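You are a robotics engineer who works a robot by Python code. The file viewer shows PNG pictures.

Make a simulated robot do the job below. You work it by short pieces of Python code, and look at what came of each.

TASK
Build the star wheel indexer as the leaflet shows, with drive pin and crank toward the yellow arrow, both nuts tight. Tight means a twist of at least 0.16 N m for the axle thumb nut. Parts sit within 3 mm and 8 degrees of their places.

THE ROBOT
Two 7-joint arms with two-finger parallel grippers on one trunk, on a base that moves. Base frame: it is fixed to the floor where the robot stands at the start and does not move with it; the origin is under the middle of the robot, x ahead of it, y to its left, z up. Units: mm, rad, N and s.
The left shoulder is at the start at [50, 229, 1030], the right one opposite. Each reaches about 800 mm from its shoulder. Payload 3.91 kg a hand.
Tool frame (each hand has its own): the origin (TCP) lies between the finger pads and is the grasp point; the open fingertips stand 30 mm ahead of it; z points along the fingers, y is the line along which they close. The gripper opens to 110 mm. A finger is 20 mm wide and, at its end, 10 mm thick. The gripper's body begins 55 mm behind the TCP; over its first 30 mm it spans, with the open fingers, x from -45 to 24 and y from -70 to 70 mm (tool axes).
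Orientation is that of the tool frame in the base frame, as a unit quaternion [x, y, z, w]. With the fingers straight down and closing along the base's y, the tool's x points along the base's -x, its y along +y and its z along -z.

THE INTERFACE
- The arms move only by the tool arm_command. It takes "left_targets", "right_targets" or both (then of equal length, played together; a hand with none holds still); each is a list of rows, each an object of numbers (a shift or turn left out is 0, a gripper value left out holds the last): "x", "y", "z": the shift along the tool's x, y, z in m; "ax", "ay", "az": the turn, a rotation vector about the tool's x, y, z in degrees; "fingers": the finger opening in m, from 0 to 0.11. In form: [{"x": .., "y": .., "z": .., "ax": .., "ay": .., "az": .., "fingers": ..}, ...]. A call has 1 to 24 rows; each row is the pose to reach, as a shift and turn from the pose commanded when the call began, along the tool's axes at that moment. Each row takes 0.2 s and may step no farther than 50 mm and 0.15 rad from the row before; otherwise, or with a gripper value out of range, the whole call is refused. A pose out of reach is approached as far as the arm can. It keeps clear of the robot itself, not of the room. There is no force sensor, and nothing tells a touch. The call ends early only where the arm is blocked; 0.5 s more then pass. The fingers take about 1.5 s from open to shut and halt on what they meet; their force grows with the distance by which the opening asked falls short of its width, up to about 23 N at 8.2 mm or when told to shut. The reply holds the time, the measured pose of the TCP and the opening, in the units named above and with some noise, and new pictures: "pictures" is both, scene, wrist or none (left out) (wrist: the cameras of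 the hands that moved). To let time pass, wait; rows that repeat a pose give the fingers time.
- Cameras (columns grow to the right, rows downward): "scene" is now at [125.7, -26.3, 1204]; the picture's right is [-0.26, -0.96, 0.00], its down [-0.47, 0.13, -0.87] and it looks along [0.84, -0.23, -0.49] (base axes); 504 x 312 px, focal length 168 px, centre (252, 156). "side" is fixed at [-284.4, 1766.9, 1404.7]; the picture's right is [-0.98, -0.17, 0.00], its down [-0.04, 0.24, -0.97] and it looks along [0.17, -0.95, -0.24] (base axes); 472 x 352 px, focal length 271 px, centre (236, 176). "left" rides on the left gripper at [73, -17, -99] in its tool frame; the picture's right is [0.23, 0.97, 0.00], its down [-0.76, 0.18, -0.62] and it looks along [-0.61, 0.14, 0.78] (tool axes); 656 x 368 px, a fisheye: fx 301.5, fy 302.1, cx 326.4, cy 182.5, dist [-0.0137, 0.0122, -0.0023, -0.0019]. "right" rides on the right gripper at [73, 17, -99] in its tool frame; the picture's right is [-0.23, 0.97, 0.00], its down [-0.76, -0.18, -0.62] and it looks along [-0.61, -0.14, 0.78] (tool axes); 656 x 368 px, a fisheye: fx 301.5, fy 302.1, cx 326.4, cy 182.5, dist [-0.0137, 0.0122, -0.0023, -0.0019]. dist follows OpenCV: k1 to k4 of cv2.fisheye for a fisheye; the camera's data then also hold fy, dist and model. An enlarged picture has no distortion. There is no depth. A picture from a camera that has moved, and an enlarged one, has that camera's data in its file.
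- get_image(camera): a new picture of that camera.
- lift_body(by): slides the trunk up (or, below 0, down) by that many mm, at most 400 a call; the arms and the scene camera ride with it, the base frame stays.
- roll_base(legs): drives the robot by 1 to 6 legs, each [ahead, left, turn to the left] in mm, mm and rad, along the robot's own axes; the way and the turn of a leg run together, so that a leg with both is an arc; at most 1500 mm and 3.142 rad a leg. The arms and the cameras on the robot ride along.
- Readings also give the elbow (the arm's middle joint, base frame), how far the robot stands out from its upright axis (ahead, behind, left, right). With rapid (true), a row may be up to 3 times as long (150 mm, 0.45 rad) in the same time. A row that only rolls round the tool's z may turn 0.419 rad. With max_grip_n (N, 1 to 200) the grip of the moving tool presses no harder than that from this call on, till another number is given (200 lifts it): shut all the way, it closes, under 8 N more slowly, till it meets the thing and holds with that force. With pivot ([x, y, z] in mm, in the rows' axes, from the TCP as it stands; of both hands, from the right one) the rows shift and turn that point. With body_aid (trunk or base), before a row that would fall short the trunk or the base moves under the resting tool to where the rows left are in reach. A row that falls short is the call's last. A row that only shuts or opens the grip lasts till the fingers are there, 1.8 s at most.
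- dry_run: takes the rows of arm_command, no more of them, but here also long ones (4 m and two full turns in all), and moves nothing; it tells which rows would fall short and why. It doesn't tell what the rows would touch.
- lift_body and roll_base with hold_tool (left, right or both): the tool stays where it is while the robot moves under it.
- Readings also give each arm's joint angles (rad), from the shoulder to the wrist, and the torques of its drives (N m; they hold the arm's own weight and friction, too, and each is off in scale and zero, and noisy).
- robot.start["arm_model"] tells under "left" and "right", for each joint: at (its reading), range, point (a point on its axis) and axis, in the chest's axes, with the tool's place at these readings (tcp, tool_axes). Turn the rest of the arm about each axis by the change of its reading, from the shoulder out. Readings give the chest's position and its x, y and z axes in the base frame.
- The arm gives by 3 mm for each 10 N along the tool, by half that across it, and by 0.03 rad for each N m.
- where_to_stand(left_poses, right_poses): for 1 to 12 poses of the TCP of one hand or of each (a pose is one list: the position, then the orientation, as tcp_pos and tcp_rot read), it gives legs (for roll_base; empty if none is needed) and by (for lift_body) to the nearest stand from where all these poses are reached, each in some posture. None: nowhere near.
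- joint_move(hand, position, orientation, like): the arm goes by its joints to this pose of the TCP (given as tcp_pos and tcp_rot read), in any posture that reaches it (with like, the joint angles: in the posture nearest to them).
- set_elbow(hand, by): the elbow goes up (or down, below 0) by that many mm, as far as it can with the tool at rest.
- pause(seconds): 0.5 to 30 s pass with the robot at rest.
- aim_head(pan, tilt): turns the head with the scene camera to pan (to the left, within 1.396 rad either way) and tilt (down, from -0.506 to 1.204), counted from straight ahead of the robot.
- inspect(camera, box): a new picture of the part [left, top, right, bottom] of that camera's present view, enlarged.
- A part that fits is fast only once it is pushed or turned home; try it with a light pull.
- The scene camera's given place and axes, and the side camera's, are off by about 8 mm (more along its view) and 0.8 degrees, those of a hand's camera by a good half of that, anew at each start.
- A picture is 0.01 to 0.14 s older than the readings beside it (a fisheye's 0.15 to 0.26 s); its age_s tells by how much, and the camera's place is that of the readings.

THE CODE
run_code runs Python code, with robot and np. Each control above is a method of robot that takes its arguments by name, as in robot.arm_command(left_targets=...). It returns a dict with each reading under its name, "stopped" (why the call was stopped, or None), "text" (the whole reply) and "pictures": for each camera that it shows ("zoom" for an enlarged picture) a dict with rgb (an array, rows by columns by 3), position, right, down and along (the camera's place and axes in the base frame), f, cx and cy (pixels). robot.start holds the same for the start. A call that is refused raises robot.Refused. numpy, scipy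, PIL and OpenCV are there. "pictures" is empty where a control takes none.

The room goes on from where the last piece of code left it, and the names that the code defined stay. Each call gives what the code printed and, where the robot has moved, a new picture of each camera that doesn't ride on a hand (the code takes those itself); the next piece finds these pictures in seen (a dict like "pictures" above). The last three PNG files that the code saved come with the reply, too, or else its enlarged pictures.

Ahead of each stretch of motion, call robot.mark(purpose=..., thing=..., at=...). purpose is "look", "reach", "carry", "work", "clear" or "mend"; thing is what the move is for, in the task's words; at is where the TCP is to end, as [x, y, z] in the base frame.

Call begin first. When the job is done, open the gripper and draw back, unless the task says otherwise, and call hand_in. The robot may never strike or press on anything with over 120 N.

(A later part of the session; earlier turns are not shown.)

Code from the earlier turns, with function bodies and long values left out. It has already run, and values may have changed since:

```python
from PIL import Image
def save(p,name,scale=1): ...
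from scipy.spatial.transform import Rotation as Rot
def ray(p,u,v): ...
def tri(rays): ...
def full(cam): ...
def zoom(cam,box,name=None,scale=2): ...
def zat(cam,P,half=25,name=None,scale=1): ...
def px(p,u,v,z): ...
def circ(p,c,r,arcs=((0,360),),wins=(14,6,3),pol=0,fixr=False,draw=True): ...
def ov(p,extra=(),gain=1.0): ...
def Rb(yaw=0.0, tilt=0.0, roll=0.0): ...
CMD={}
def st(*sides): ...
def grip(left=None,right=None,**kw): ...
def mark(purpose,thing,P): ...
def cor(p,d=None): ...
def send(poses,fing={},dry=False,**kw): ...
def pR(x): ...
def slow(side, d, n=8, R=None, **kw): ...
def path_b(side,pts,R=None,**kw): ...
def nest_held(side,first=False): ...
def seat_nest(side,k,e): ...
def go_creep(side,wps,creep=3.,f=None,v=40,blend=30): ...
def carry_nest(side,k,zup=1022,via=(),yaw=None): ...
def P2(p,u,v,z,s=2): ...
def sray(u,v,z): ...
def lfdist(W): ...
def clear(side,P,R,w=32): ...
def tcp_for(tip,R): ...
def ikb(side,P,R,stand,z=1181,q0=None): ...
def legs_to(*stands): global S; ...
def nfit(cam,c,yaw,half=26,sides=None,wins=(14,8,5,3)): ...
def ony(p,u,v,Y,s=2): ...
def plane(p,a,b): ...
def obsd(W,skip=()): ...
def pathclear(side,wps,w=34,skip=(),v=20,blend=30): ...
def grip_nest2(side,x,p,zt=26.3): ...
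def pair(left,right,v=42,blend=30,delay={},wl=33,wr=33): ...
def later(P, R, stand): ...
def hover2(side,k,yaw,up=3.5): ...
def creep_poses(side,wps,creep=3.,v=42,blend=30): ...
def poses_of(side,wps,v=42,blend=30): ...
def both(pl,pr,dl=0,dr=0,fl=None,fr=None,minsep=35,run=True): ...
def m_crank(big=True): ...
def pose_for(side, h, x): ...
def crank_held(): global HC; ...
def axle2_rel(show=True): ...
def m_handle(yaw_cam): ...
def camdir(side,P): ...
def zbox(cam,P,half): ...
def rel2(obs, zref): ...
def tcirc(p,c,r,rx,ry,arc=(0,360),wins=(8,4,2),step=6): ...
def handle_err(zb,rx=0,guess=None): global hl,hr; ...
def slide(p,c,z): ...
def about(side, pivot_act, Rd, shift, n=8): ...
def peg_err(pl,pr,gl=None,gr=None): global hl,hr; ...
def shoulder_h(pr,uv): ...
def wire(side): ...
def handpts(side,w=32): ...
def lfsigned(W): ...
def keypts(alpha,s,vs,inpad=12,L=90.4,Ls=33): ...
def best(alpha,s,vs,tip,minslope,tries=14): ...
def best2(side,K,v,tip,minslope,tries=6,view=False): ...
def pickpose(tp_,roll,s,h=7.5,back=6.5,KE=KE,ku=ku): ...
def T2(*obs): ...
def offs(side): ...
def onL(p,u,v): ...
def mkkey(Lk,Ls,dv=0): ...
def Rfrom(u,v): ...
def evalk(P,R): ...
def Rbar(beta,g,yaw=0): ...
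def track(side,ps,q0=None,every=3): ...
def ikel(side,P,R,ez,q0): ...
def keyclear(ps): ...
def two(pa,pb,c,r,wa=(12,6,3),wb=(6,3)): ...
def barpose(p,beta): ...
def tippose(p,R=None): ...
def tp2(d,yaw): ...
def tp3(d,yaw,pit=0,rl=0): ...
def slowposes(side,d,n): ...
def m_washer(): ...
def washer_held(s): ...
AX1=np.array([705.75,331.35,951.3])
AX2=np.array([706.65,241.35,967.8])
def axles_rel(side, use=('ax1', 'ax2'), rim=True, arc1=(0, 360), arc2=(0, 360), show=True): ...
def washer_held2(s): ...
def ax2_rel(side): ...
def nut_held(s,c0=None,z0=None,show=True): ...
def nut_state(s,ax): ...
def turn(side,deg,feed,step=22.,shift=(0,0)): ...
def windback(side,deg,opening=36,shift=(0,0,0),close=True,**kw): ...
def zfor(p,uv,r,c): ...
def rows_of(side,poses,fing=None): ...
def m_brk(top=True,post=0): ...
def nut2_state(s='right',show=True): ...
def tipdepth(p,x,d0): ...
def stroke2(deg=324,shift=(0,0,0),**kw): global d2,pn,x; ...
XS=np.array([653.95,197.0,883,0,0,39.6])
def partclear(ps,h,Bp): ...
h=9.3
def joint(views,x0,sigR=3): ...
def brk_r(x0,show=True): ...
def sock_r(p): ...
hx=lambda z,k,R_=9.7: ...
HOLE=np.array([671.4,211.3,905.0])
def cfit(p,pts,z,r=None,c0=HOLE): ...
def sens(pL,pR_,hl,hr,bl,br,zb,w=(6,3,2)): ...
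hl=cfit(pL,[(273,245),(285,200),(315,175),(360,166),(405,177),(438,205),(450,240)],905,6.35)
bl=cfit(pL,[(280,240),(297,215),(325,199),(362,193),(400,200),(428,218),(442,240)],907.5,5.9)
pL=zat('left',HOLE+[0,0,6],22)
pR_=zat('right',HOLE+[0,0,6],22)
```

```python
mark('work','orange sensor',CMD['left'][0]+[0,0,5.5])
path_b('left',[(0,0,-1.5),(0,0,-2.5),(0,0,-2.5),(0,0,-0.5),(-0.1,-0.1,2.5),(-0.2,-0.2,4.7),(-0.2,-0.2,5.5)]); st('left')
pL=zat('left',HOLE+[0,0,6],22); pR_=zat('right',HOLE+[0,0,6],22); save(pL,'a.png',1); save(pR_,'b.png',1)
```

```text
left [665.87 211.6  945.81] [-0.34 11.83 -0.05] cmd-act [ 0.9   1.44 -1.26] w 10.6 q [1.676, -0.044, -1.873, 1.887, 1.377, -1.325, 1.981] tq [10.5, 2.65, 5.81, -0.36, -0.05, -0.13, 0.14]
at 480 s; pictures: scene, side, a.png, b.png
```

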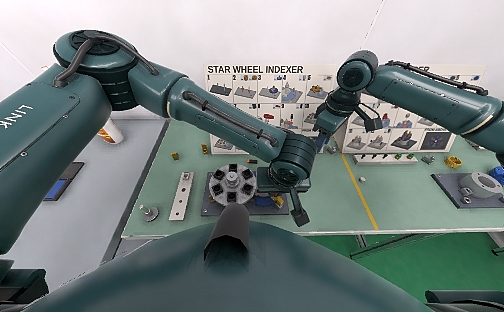

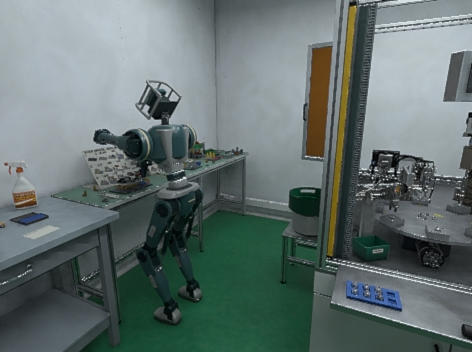

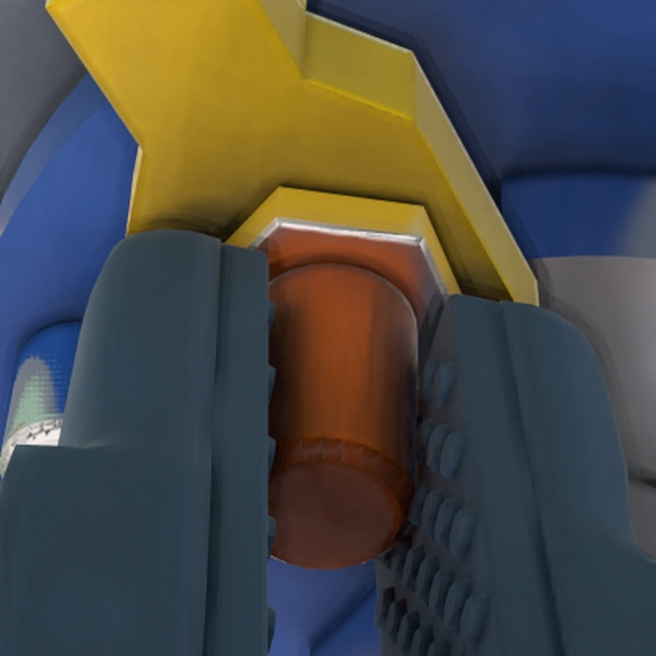

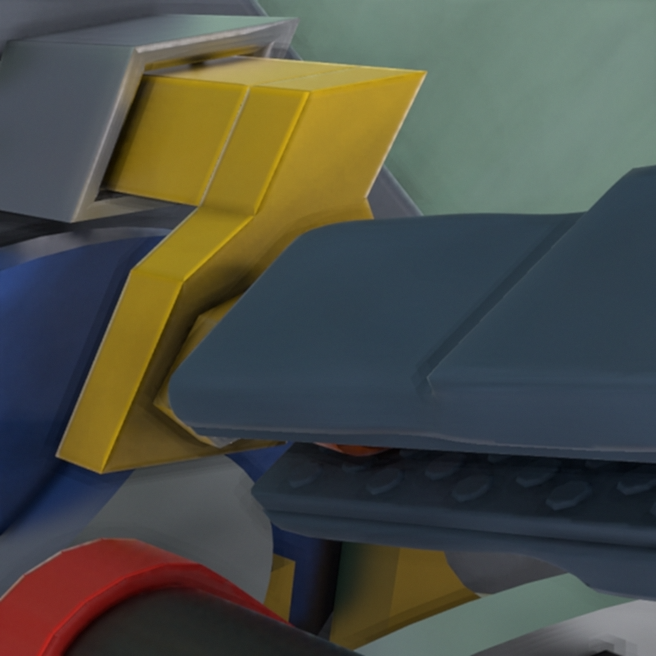

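```python
mark('work','orange sensor',CMD['left'][0]+[0,0,-3])
slow('left',[0.1,0,-3],4); st('left')
Pl,Rl=CMD['left']
wl=[(Pl+[-3,0,64],Rl),([650,300,1030],Rb(0,10)),([655,480,1030],Rb(0,6))]
pathclear('left',wl,26); pl=poses_of('left',wl,v=36); both(pl,[CMD['right']],run=False)
mark('clear','orange sensor',wl[-1][0]); grip(left=26)
send({'left':pl},{'left':(60,0.45)}); st()
pR_=zat('right',HOLE+[-4,-3,0],26); save(pR_,'a.png',1); pS=zat('scene',[700,270,910],85,'b.png',2); pS2=zat('scene',[685,205,905],40,'c.png',2)
```

```text
left [666.54 212.41 943.89] [-0.3  11.93 -0.07] cmd-act [ 0.33  0.63 -2.35] w 10.6 q [1.672, -0.044, -1.876, 1.883, 1.372, -1.321, 1.979] tq [9.6, 2.36, 5.14, -0.75, -0.11, 0.07, 0.12]
leaflet 196.4 wall 375.5 obst (7.9, 'ax2') lowest 916.7
rows 14 hand-hand 87
left [ 655.96  478.86 1030.81] [-0.16  6.02 -0.19] cmd-act [-0.96  1.14 -0.81] w 59.6 q [1.883, 1.012, -1.812, 2.468, 1.59, -1.443, 1.454] tq [7.6, 0.01, 4.16, -0.85, -0.08, -0.1, 0.2]
right [ 795.67   70.85 1000.63] [44.83  0.04  0.29] cmd-act [-0.67 -0.85 -0.63] w 35.6 q [1.372, 0.859, -1.346, 1.838, 1.47, -1.676, 0.159] tq [11.68, 0.97, 7.53, 0.68, -0.03, -0.16, -0.14]
at 485 s; pictures: scene, side, a.png, b.png, c.png
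```

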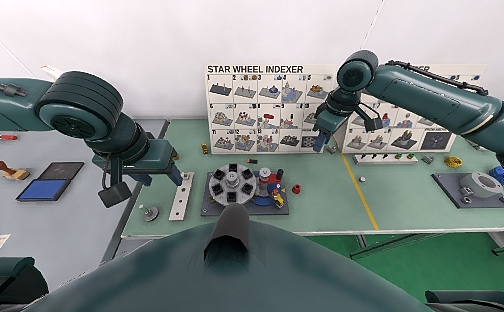

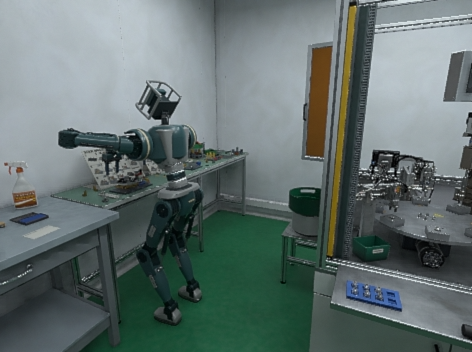

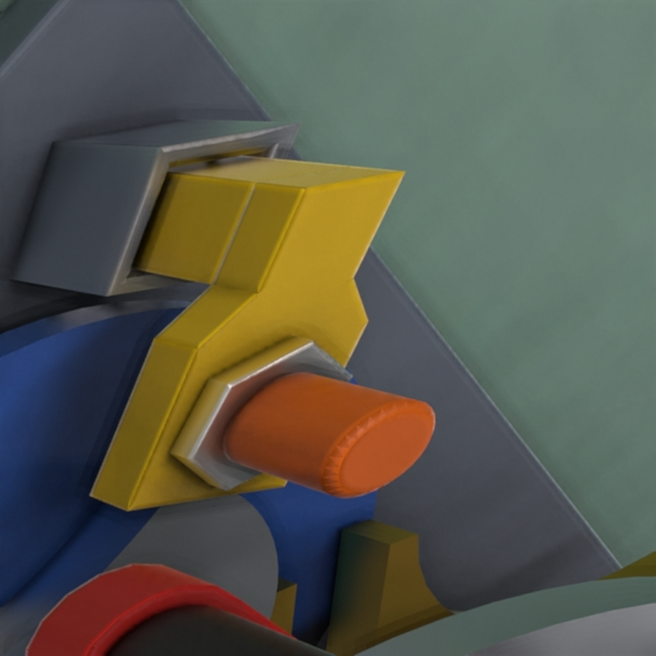

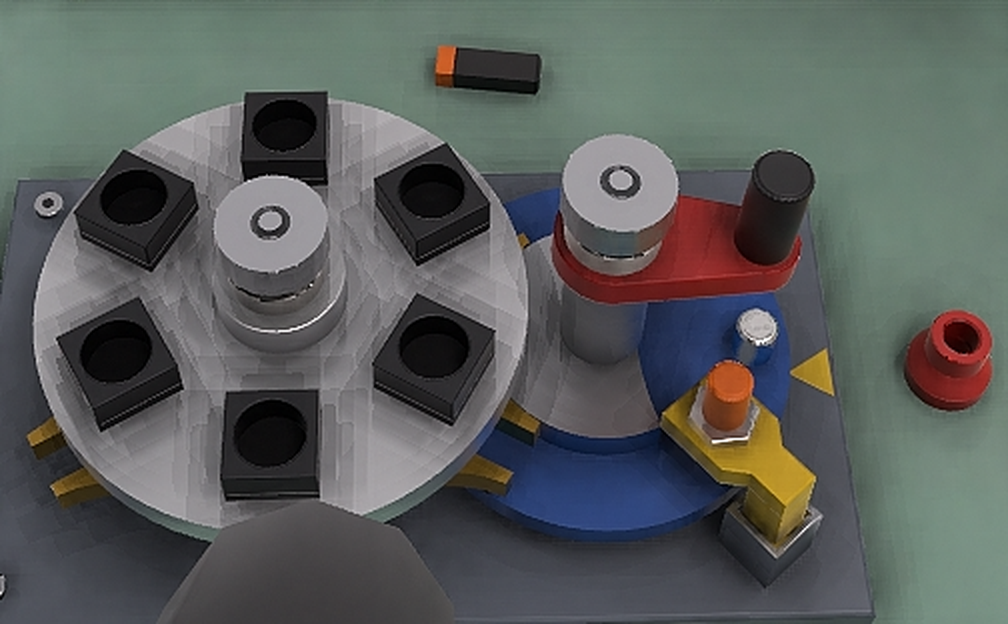

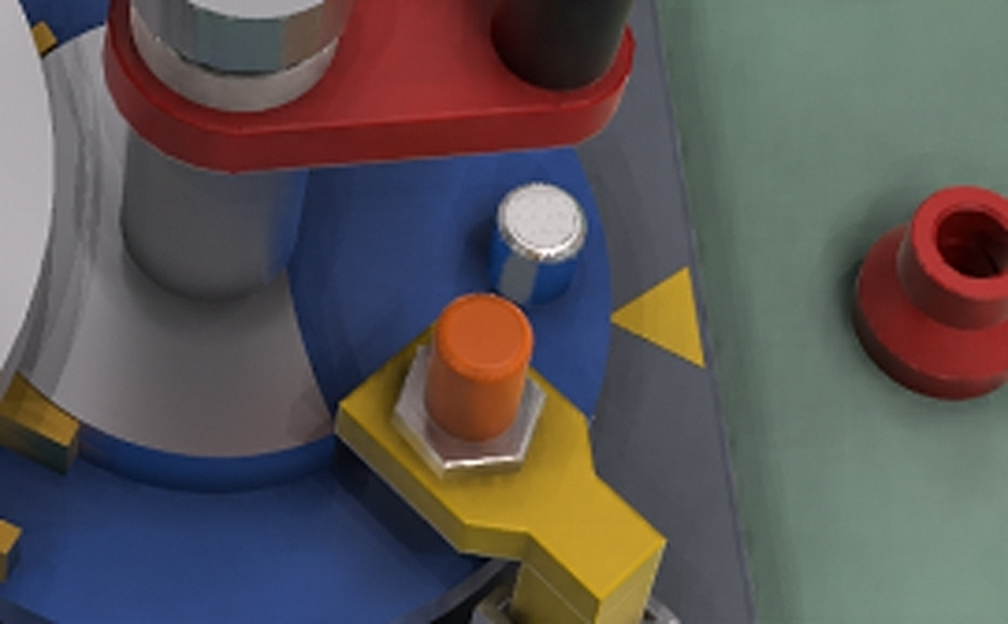

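```python
p=pS2
pin=px(p,541/2,221/2,894); arrow=[px(p,u/2,v/2,862.4) for u,v in ((612,318),(689,267),(704,367))]
ax2=px(pS,620/2,180/2,967.8); ax1=px(pS,270/2,222/2,951.3); hd=px(pS,783/2,177/2,973)
ang=lambda a,b: np.degrees(np.arctan2(b[1]-a[1],b[0]-a[0]))
print('ax1',ax1,'ax2',ax2,'pin',pin,'handle',hd,'arrow',arrow)
print('axles %.1f arrow %.1f pin %.1f handle %.1f'%(ang(ax1,ax2),ang(ax2,arrow[0]),ang(ax2,pin),ang(ax2,hd)))
SR=[((-h,-h,0),(161,150)),((h,-h,0),(109,294)),((-h,h,0),(298,124)),((-h,-h,-20.7),(54,143)),((h,-h,-20.7),(15,279))]
BR=[((-6,-6,0),(305,189)),((-6,6,0),(405,171)),((11.7,-11,0),(196,347)),((11.7,-11,-8),(157,337)),((33.5,-11,0),(128,511)),((33.5,-11,-8),(90,494)),((11.7,11,0),(368,320)),((33.5,11,0),(286,485))]
pS3=zat('scene',[662,203,898],26); save(pS3,'c.png',2)
zz,bot=joint([(pR_,SR,BR)],np.r_[XS[0]+1,XS[1]+1,905.3,-1.3,1.5,40.3])
n1=zat('right',AX1-[0,0,14],26); n2=zat('right',AX2-[0,0,14],26); save(n1,'a.png',1); save(n2,'b.png',1)
```

```text
ax1 [705.35 331.38 951.3 ] ax2 [706.6  241.58 967.8 ] pin [704.59 197.01 894.  ] handle [703.68 201.25 973.  ] arrow [array([706.26, 182.53, 862.4 ]), array([714.15, 170.48, 862.4 ]), array([698.55, 170.55, 862.4 ])]
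axles -89.2 arrow -90.3 pin -92.6 handle -94.1
bracket [655.8  195.52 908.02  -0.99   0.87  40.26] L 43.00 sock yaw 40.87 offs [ 0.1   1.96 -1.96] rms 1.29
bottom - socket [  1.19  -2.22 -17.97]
at 485 s; pictures: c.png, a.png, b.png
```

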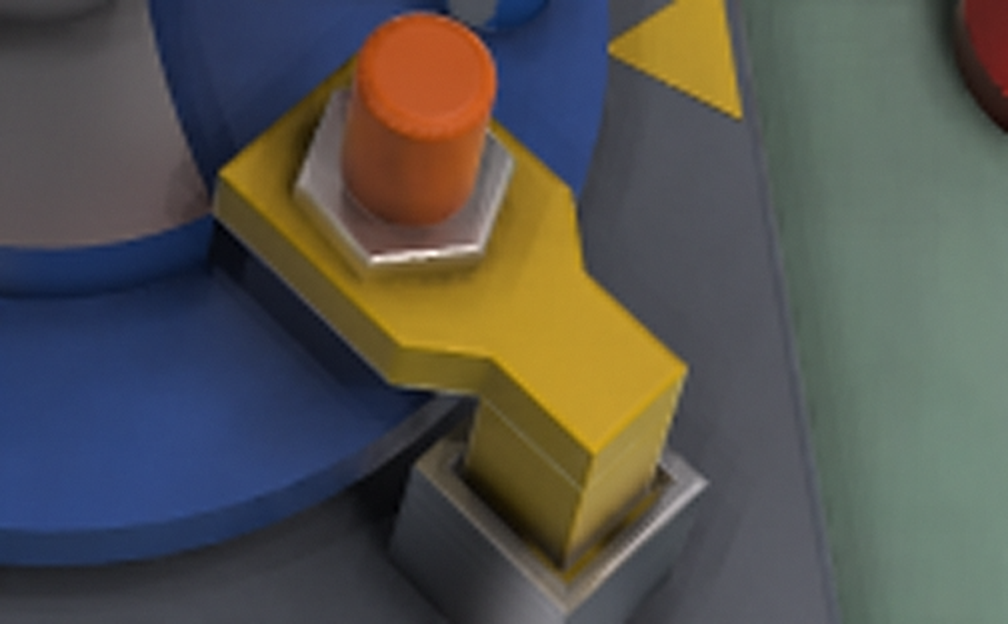

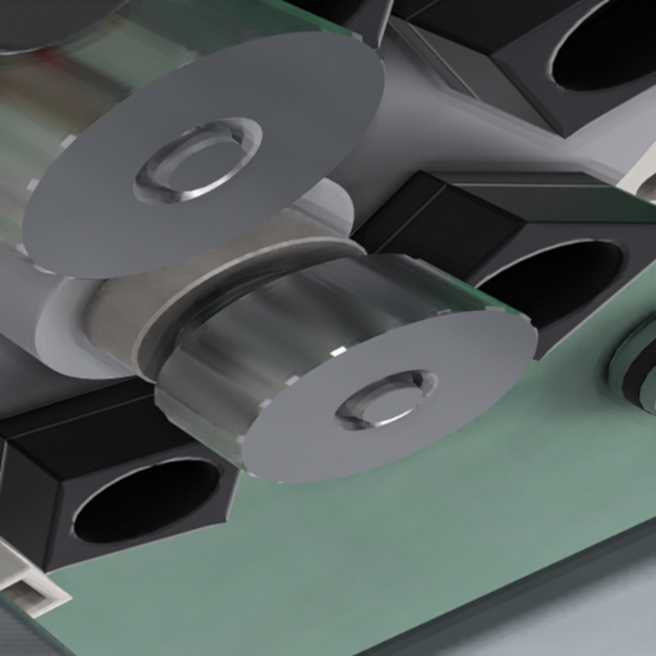

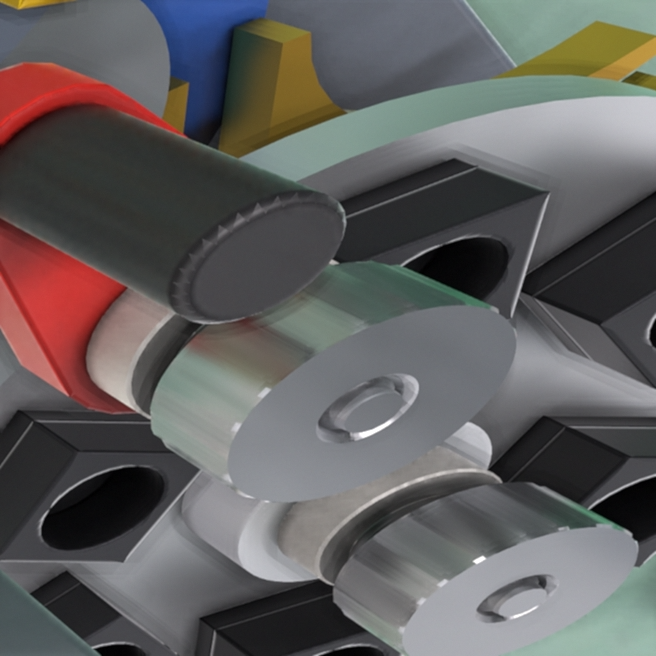

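```python
HD=np.array([704,201,973.]); out={}
for nm,c,r in (('handle',HD,7.2),('pin',np.array([704.6,197,894.]),4.0),('ax2',AX2,2.95),('ax1',AX1,2.95)):
    rays=[]; ims=[]
    for cam in ('scene','right'):
        p=zat(cam,c,14); o=circ(p,c,r,wins=(14,7,3)); rays.append(ray(cor(p),*o['uv'])); print(nm,cam,o['c'],round(o['r'],2),round(o['inl'],2)); ims.append(Image.fromarray(ov(p)).resize((400,400) if cam!='scene' else (646,400)))
    out[nm]=ims; print('   tri',tri(rays))
W=Image.new('RGB',(1046,1600))
for i,(k,v) in enumerate(out.items()): W.paste(v[0],(0,400*i)); W.paste(v[1],(646,400*i))
W.save('a.png'); save(full('right'),'b.png',2)
```

```text
handle scene [704.16 200.97 973.  ] 7.59 0.76
handle right [705.03 200.83 973.  ] 7.92 0.53
   tri (array([704.72, 201.  , 972.64]), [0.30957568429929466, 0.3095756842994215])
pin scene [704.25 197.09 894.  ] 5.87 0.78
pin right [705.2  196.67 894.  ] 3.99 0.68
   tri (array([704.9 , 197.07, 893.25]), [0.2531734940812146, 0.2531734940811415])
ax2 scene [706.49 241.36 967.8 ] 2.95 1.0
ax2 right [706.95 242.46 967.8 ] 3.46 0.59
   tri (array([706.74, 241.54, 968.09]), [0.40582643530359497, 0.4058264353037472])
ax1 scene [705.67 331.36 951.3 ] 2.96 1.0
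ax1 right [707.17 331.29 951.3 ] 3.13 0.78
   tri (array([706.67, 331.66, 950.72]), [0.572345420142523, 0.5723454201424475])
at 485 s; pictures: a.png, b.png
```

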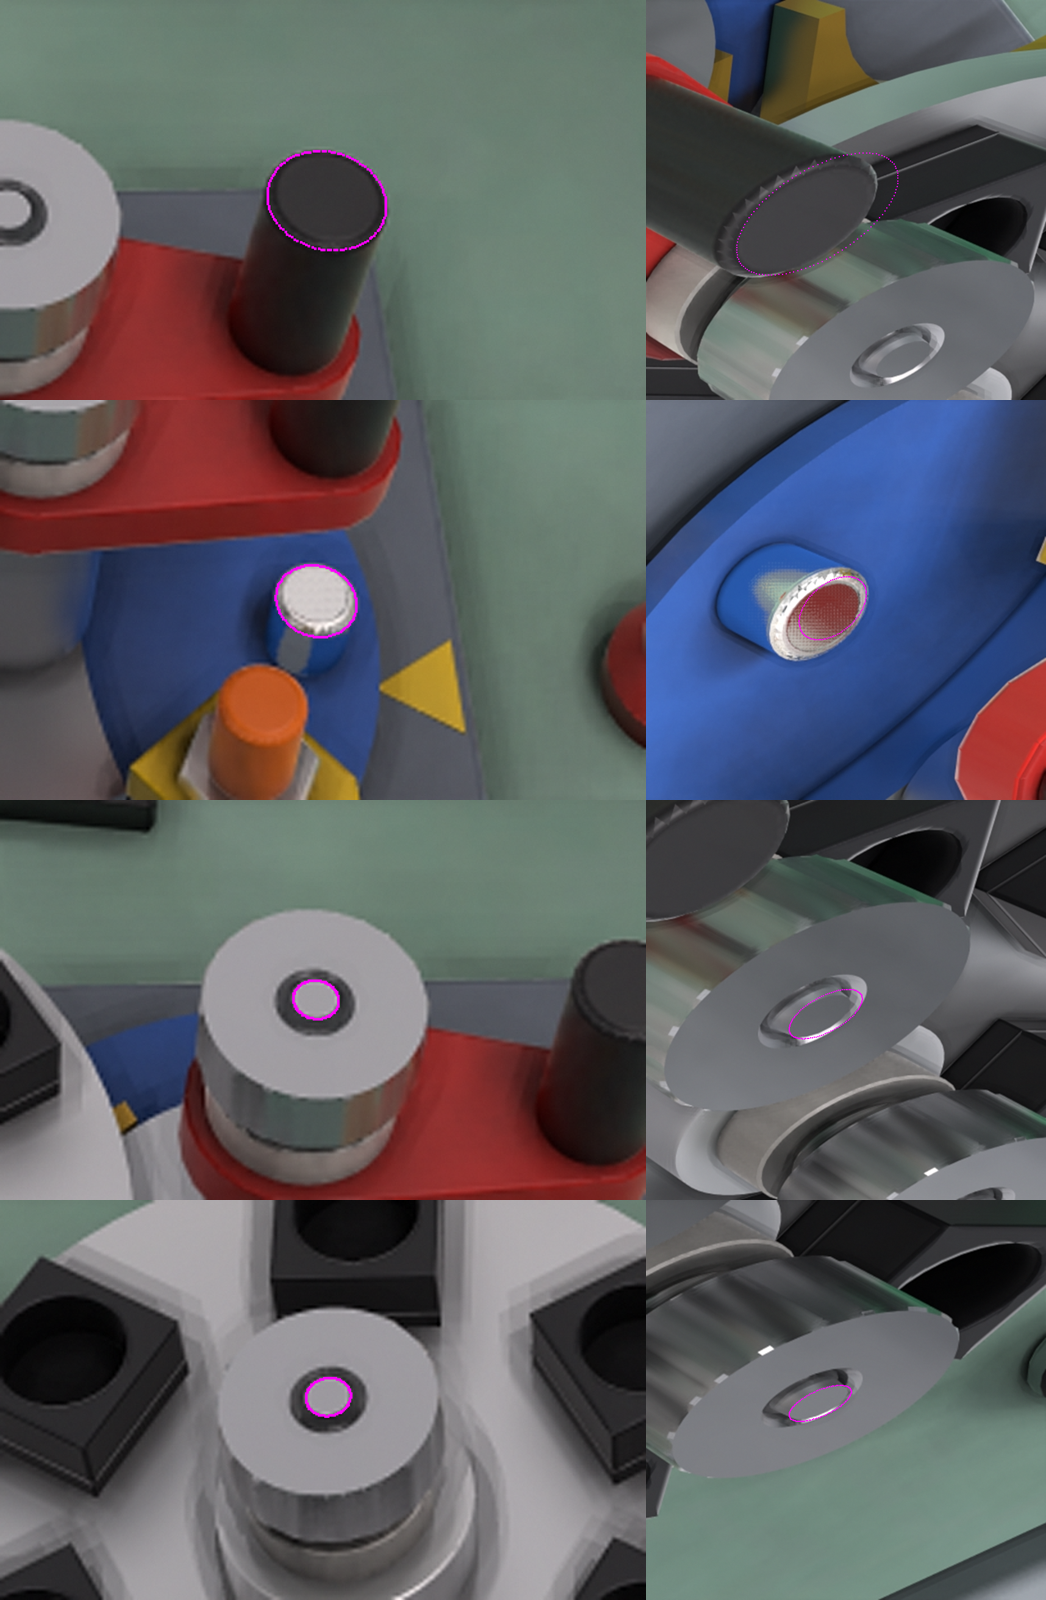

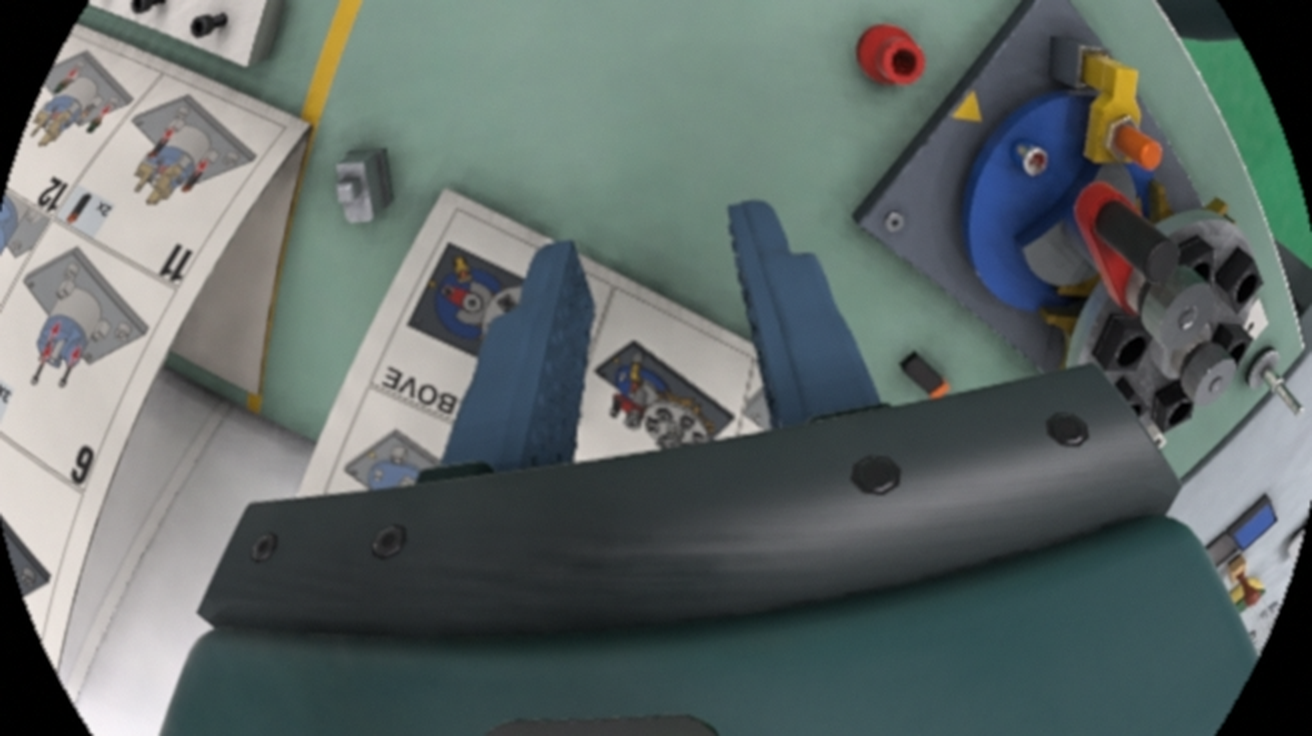

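```python
res={}; ims=[]
for nm,c,r in (('handle',np.array([705.9,200.6,972.6]),7.4),('pin',np.array([706.1,196.3,893.6]),4.9),('ax2',np.r_[707.4,241.6,AX2[2]-0.9],5.185),('ax1',np.r_[707.2,331.3,AX1[2]-0.9],5.185)):
    p=zat('right',c,14); a=camdir('right',np.r_[c,0,0,0]); o=circ(p,c,r,arcs=((a+75,a+285),) if nm=='handle' else ((0,360),),wins=(8,5,3)); print(nm,o['c'],round(o['r'],2),round(o['inl'],2)); ims.append(Image.fromarray(ov(p)).resize((500,500)))
pa=zat('right',[706.5,176,862.4],16); ims.append(Image.fromarray(ov(pa)).resize((500,500)))
W=Image.new('RGB',(1500,1000))
for i,v in enumerate(ims): W.paste(v,(500*(i%3),500*(i//3)))
W.save('a.png'); save(pa,'b.png',1)
```

```text
handle [706.33 200.08 972.6 ] 7.87 0.86
pin [706.25 196.28 893.6 ] 4.89 0.78
ax2 [707.46 242.24 966.9 ] 5.19 0.93
ax1 [707.22 331.06 950.4 ] 5.16 0.9
at 485 s; pictures: a.png, b.png
```

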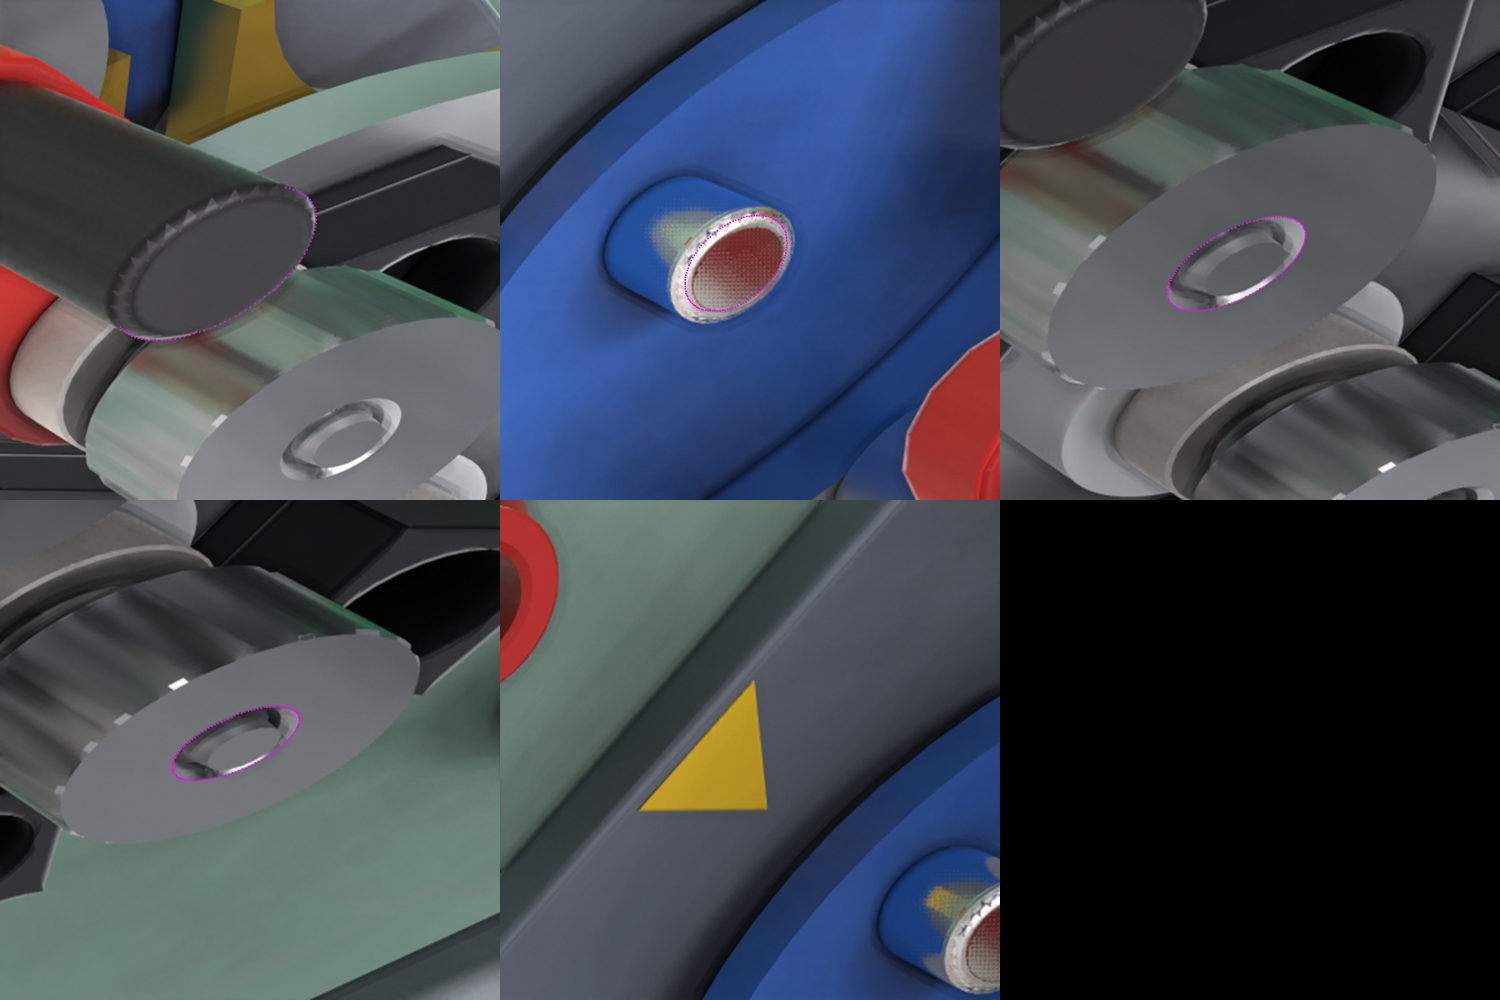

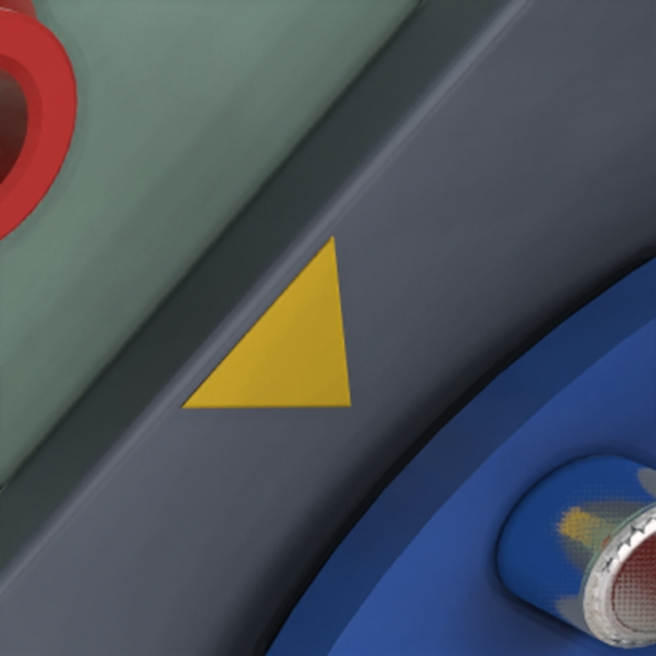

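```python
A=[px(pa,u,v,862.5) for u,v in ((351,406),(333,235),(181,408))]; print(A,(A[1]+A[2])/2)
print(cor(pa)['position'])
# scene rays against right-camera rays
for nm,cs,cr in (('handle',[704.16,200.97,973],[706.33,200.08,972.6]),('pin',[704.25,197.09,894],[706.25,196.28,893.6]),('ax2',[706.49,241.36,967.8],[707.38,243.86,967.8]),('ax1',[705.67,331.36,951.3],[707.33,329.2,951.3])):
    cS=np.array(cor(pS2)['position']); cR=np.array(cor(pa)['position']); u=lambda v: v/np.linalg.norm(v)
    if nm=='ax2': cr=np.array([707.46,242.24,966.9])+[0,0,0.9]
    if nm=='ax1': cr=np.array([707.22,331.06,950.4])+[0,0,0.9]
    print(nm,tri([(cS,u(np.array(cs)-cS)),(cR,u(np.array(cr)-cR))]))
print(cS)
```

```text
[array([707.85, 183.38, 862.5 ]), array([699.92, 170.28, 862.5 ]), array([715.92, 170.5 , 862.5 ])] [707.92 170.39 862.5 ]
[ 738.15   33.74 1099.64]
handle (array([705.69, 200.86, 971.58]), [0.5623483776937103, 0.5623483776937049])
pin (array([705.68, 196.98, 892.22]), [0.4898926177531818, 0.48989261775307485])
ax2 (array([707.09, 241.56, 967.82]), [0.5606269925969158, 0.560626992597232])
ax1 (array([706.71, 331.67, 950.61]), [0.550619645626435, 0.5506196456266806])
[ 461.16  284.52 1342.22]
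at 485 s; pictures: none, as the robot has not moved
```

```python
SS=[((h,h,0),(412/2,463/2)),((-h,-h,0),(708/2,483/2)),((-h,h,0),(565/2,612/2)),((h,h,-20.7),(390/2,553/2))]
BS=[((-6,-6,0),(686/2,368/2)),((-6,6,0),(595/2,455/2)),((33.5,11,0),(219/2,176/2)),((11.7,11,0),(401/2,345/2)),((11.7,-11,0),(569/2,192/2))]
zz,bot=joint([(pR_,SR,BR),(pS3,SS,BS)],np.r_[XS[0]+1,XS[1]+1,905.3,-1.3,1.5,40.3])
nom=XS[:3]+[0,0,22.3]; Rn=Rot.from_euler('z',zz[7],degrees=True).as_matrix()
for nm,v in (('post top',[0,0,0]),('hole',[21.5,0,0]),('sensor top',[21.5,0,20.7]),('foot',[0,0,-43])):
    d=zz[:3]+pR(zz[:6])@v-(nom+Rn@v); print(nm,d,round(np.linalg.norm(d),2))
pD=zat('scene',[705.7,331.3,920],50,'a.png',2); save(full('left'),'b.png',2)
zoom('scene',[110,110,504,250],'c.png',2)
```

```text
bracket [654.66 197.75 905.04  -1.04   1.22  40.46] L 43.00 sock yaw 40.55 offs [ 0.96  0.43  0.23  0.35 -0.37 -0.51] rms 1.28
bottom - socket [ -0.21  -0.03 -20.94]
post top [ 0.71  0.75 -0.26] 1.06
hole [ 0.72  0.72 -0.86] 1.33
sensor top [ 1.16  1.1  -0.87] 1.82
foot [-0.21 -0.03 -0.24] 0.32
at 485 s; pictures: a.png, b.png, c.png
```

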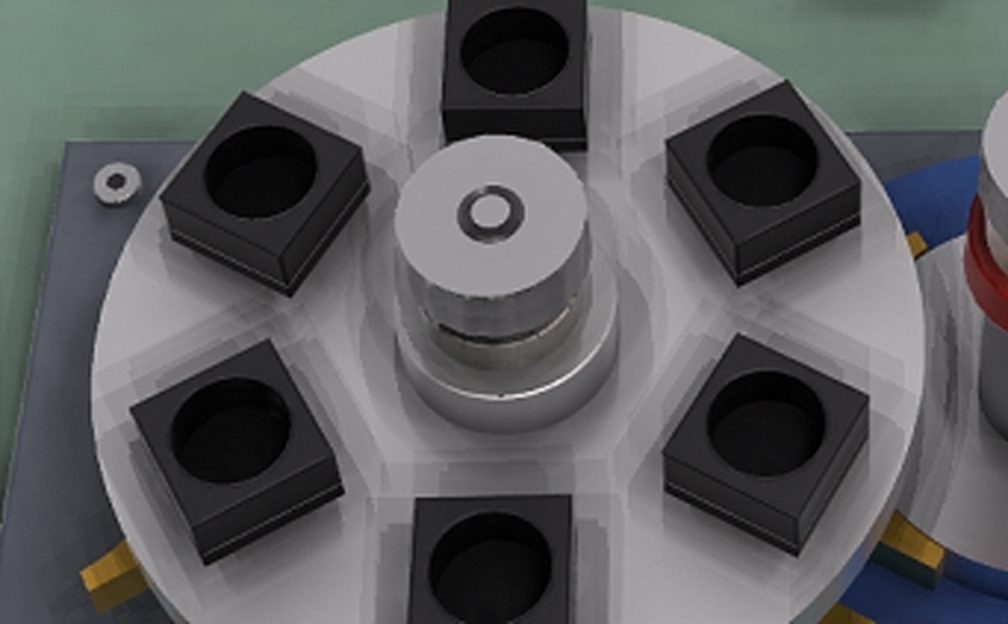

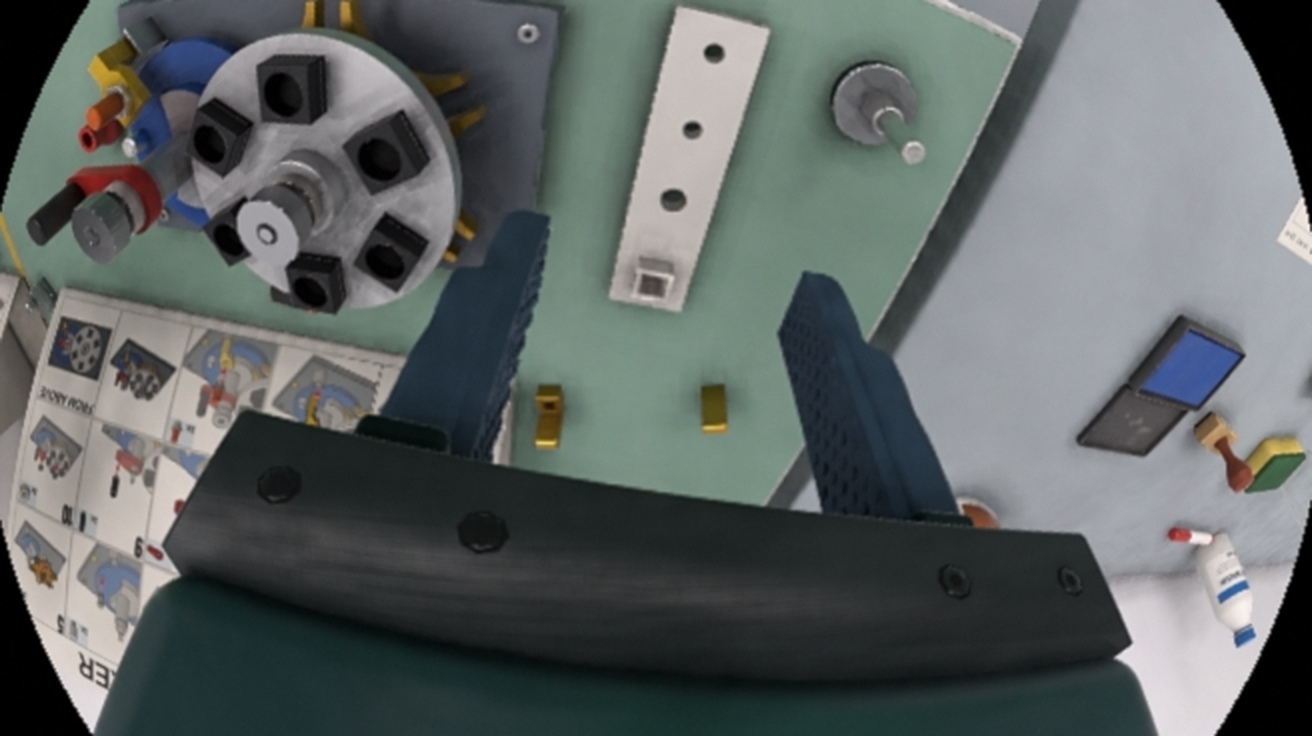

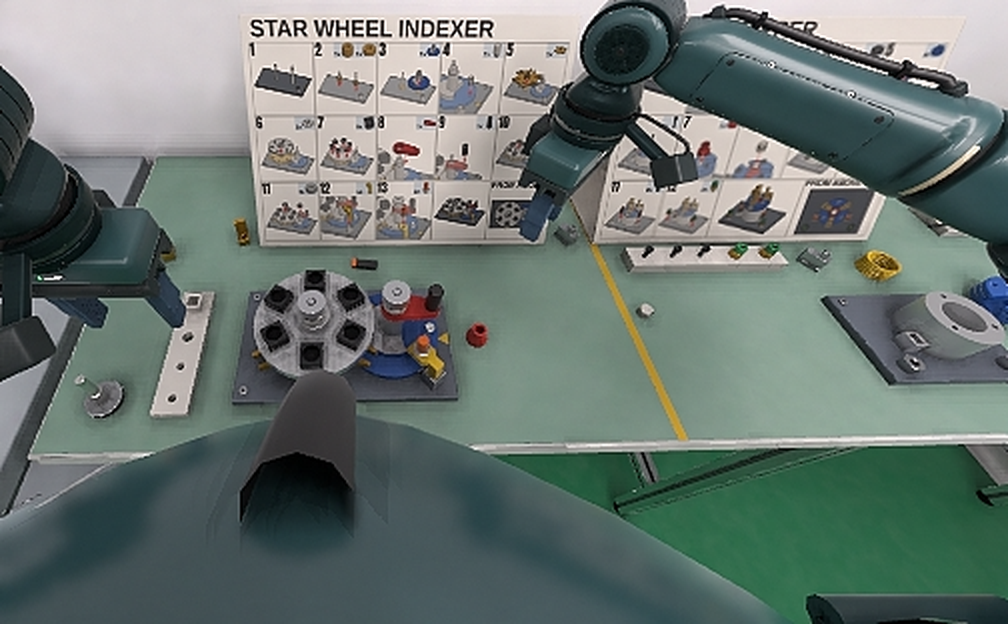

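```python
C=np.array([px(pD,u/2,v/2,926.3) for u,v in ((514,51),(261,172),(231,429),(491,567),(765,423),(762,160))]); c=C.mean(0); print(c)
print([round((ang(c,q)-0.4+30)%60-30,1) for q in C],[round(np.linalg.norm((q-c)[:2]),1) for q in C])
```

```text
[706.09 331.15 926.3 ]
[np.float64(0.9), np.float64(0.3), np.float64(-0.2), np.float64(0.3), np.float64(-0.1), np.float64(0.6)] [np.float64(47.3), np.float64(47.6), np.float64(47.6), np.float64(47.5), np.float64(48.1), np.float64(48.2)]
at 485 s; pictures: none, as the robot has not moved
```

Request:
hand_in()

```text
Handed in.
```

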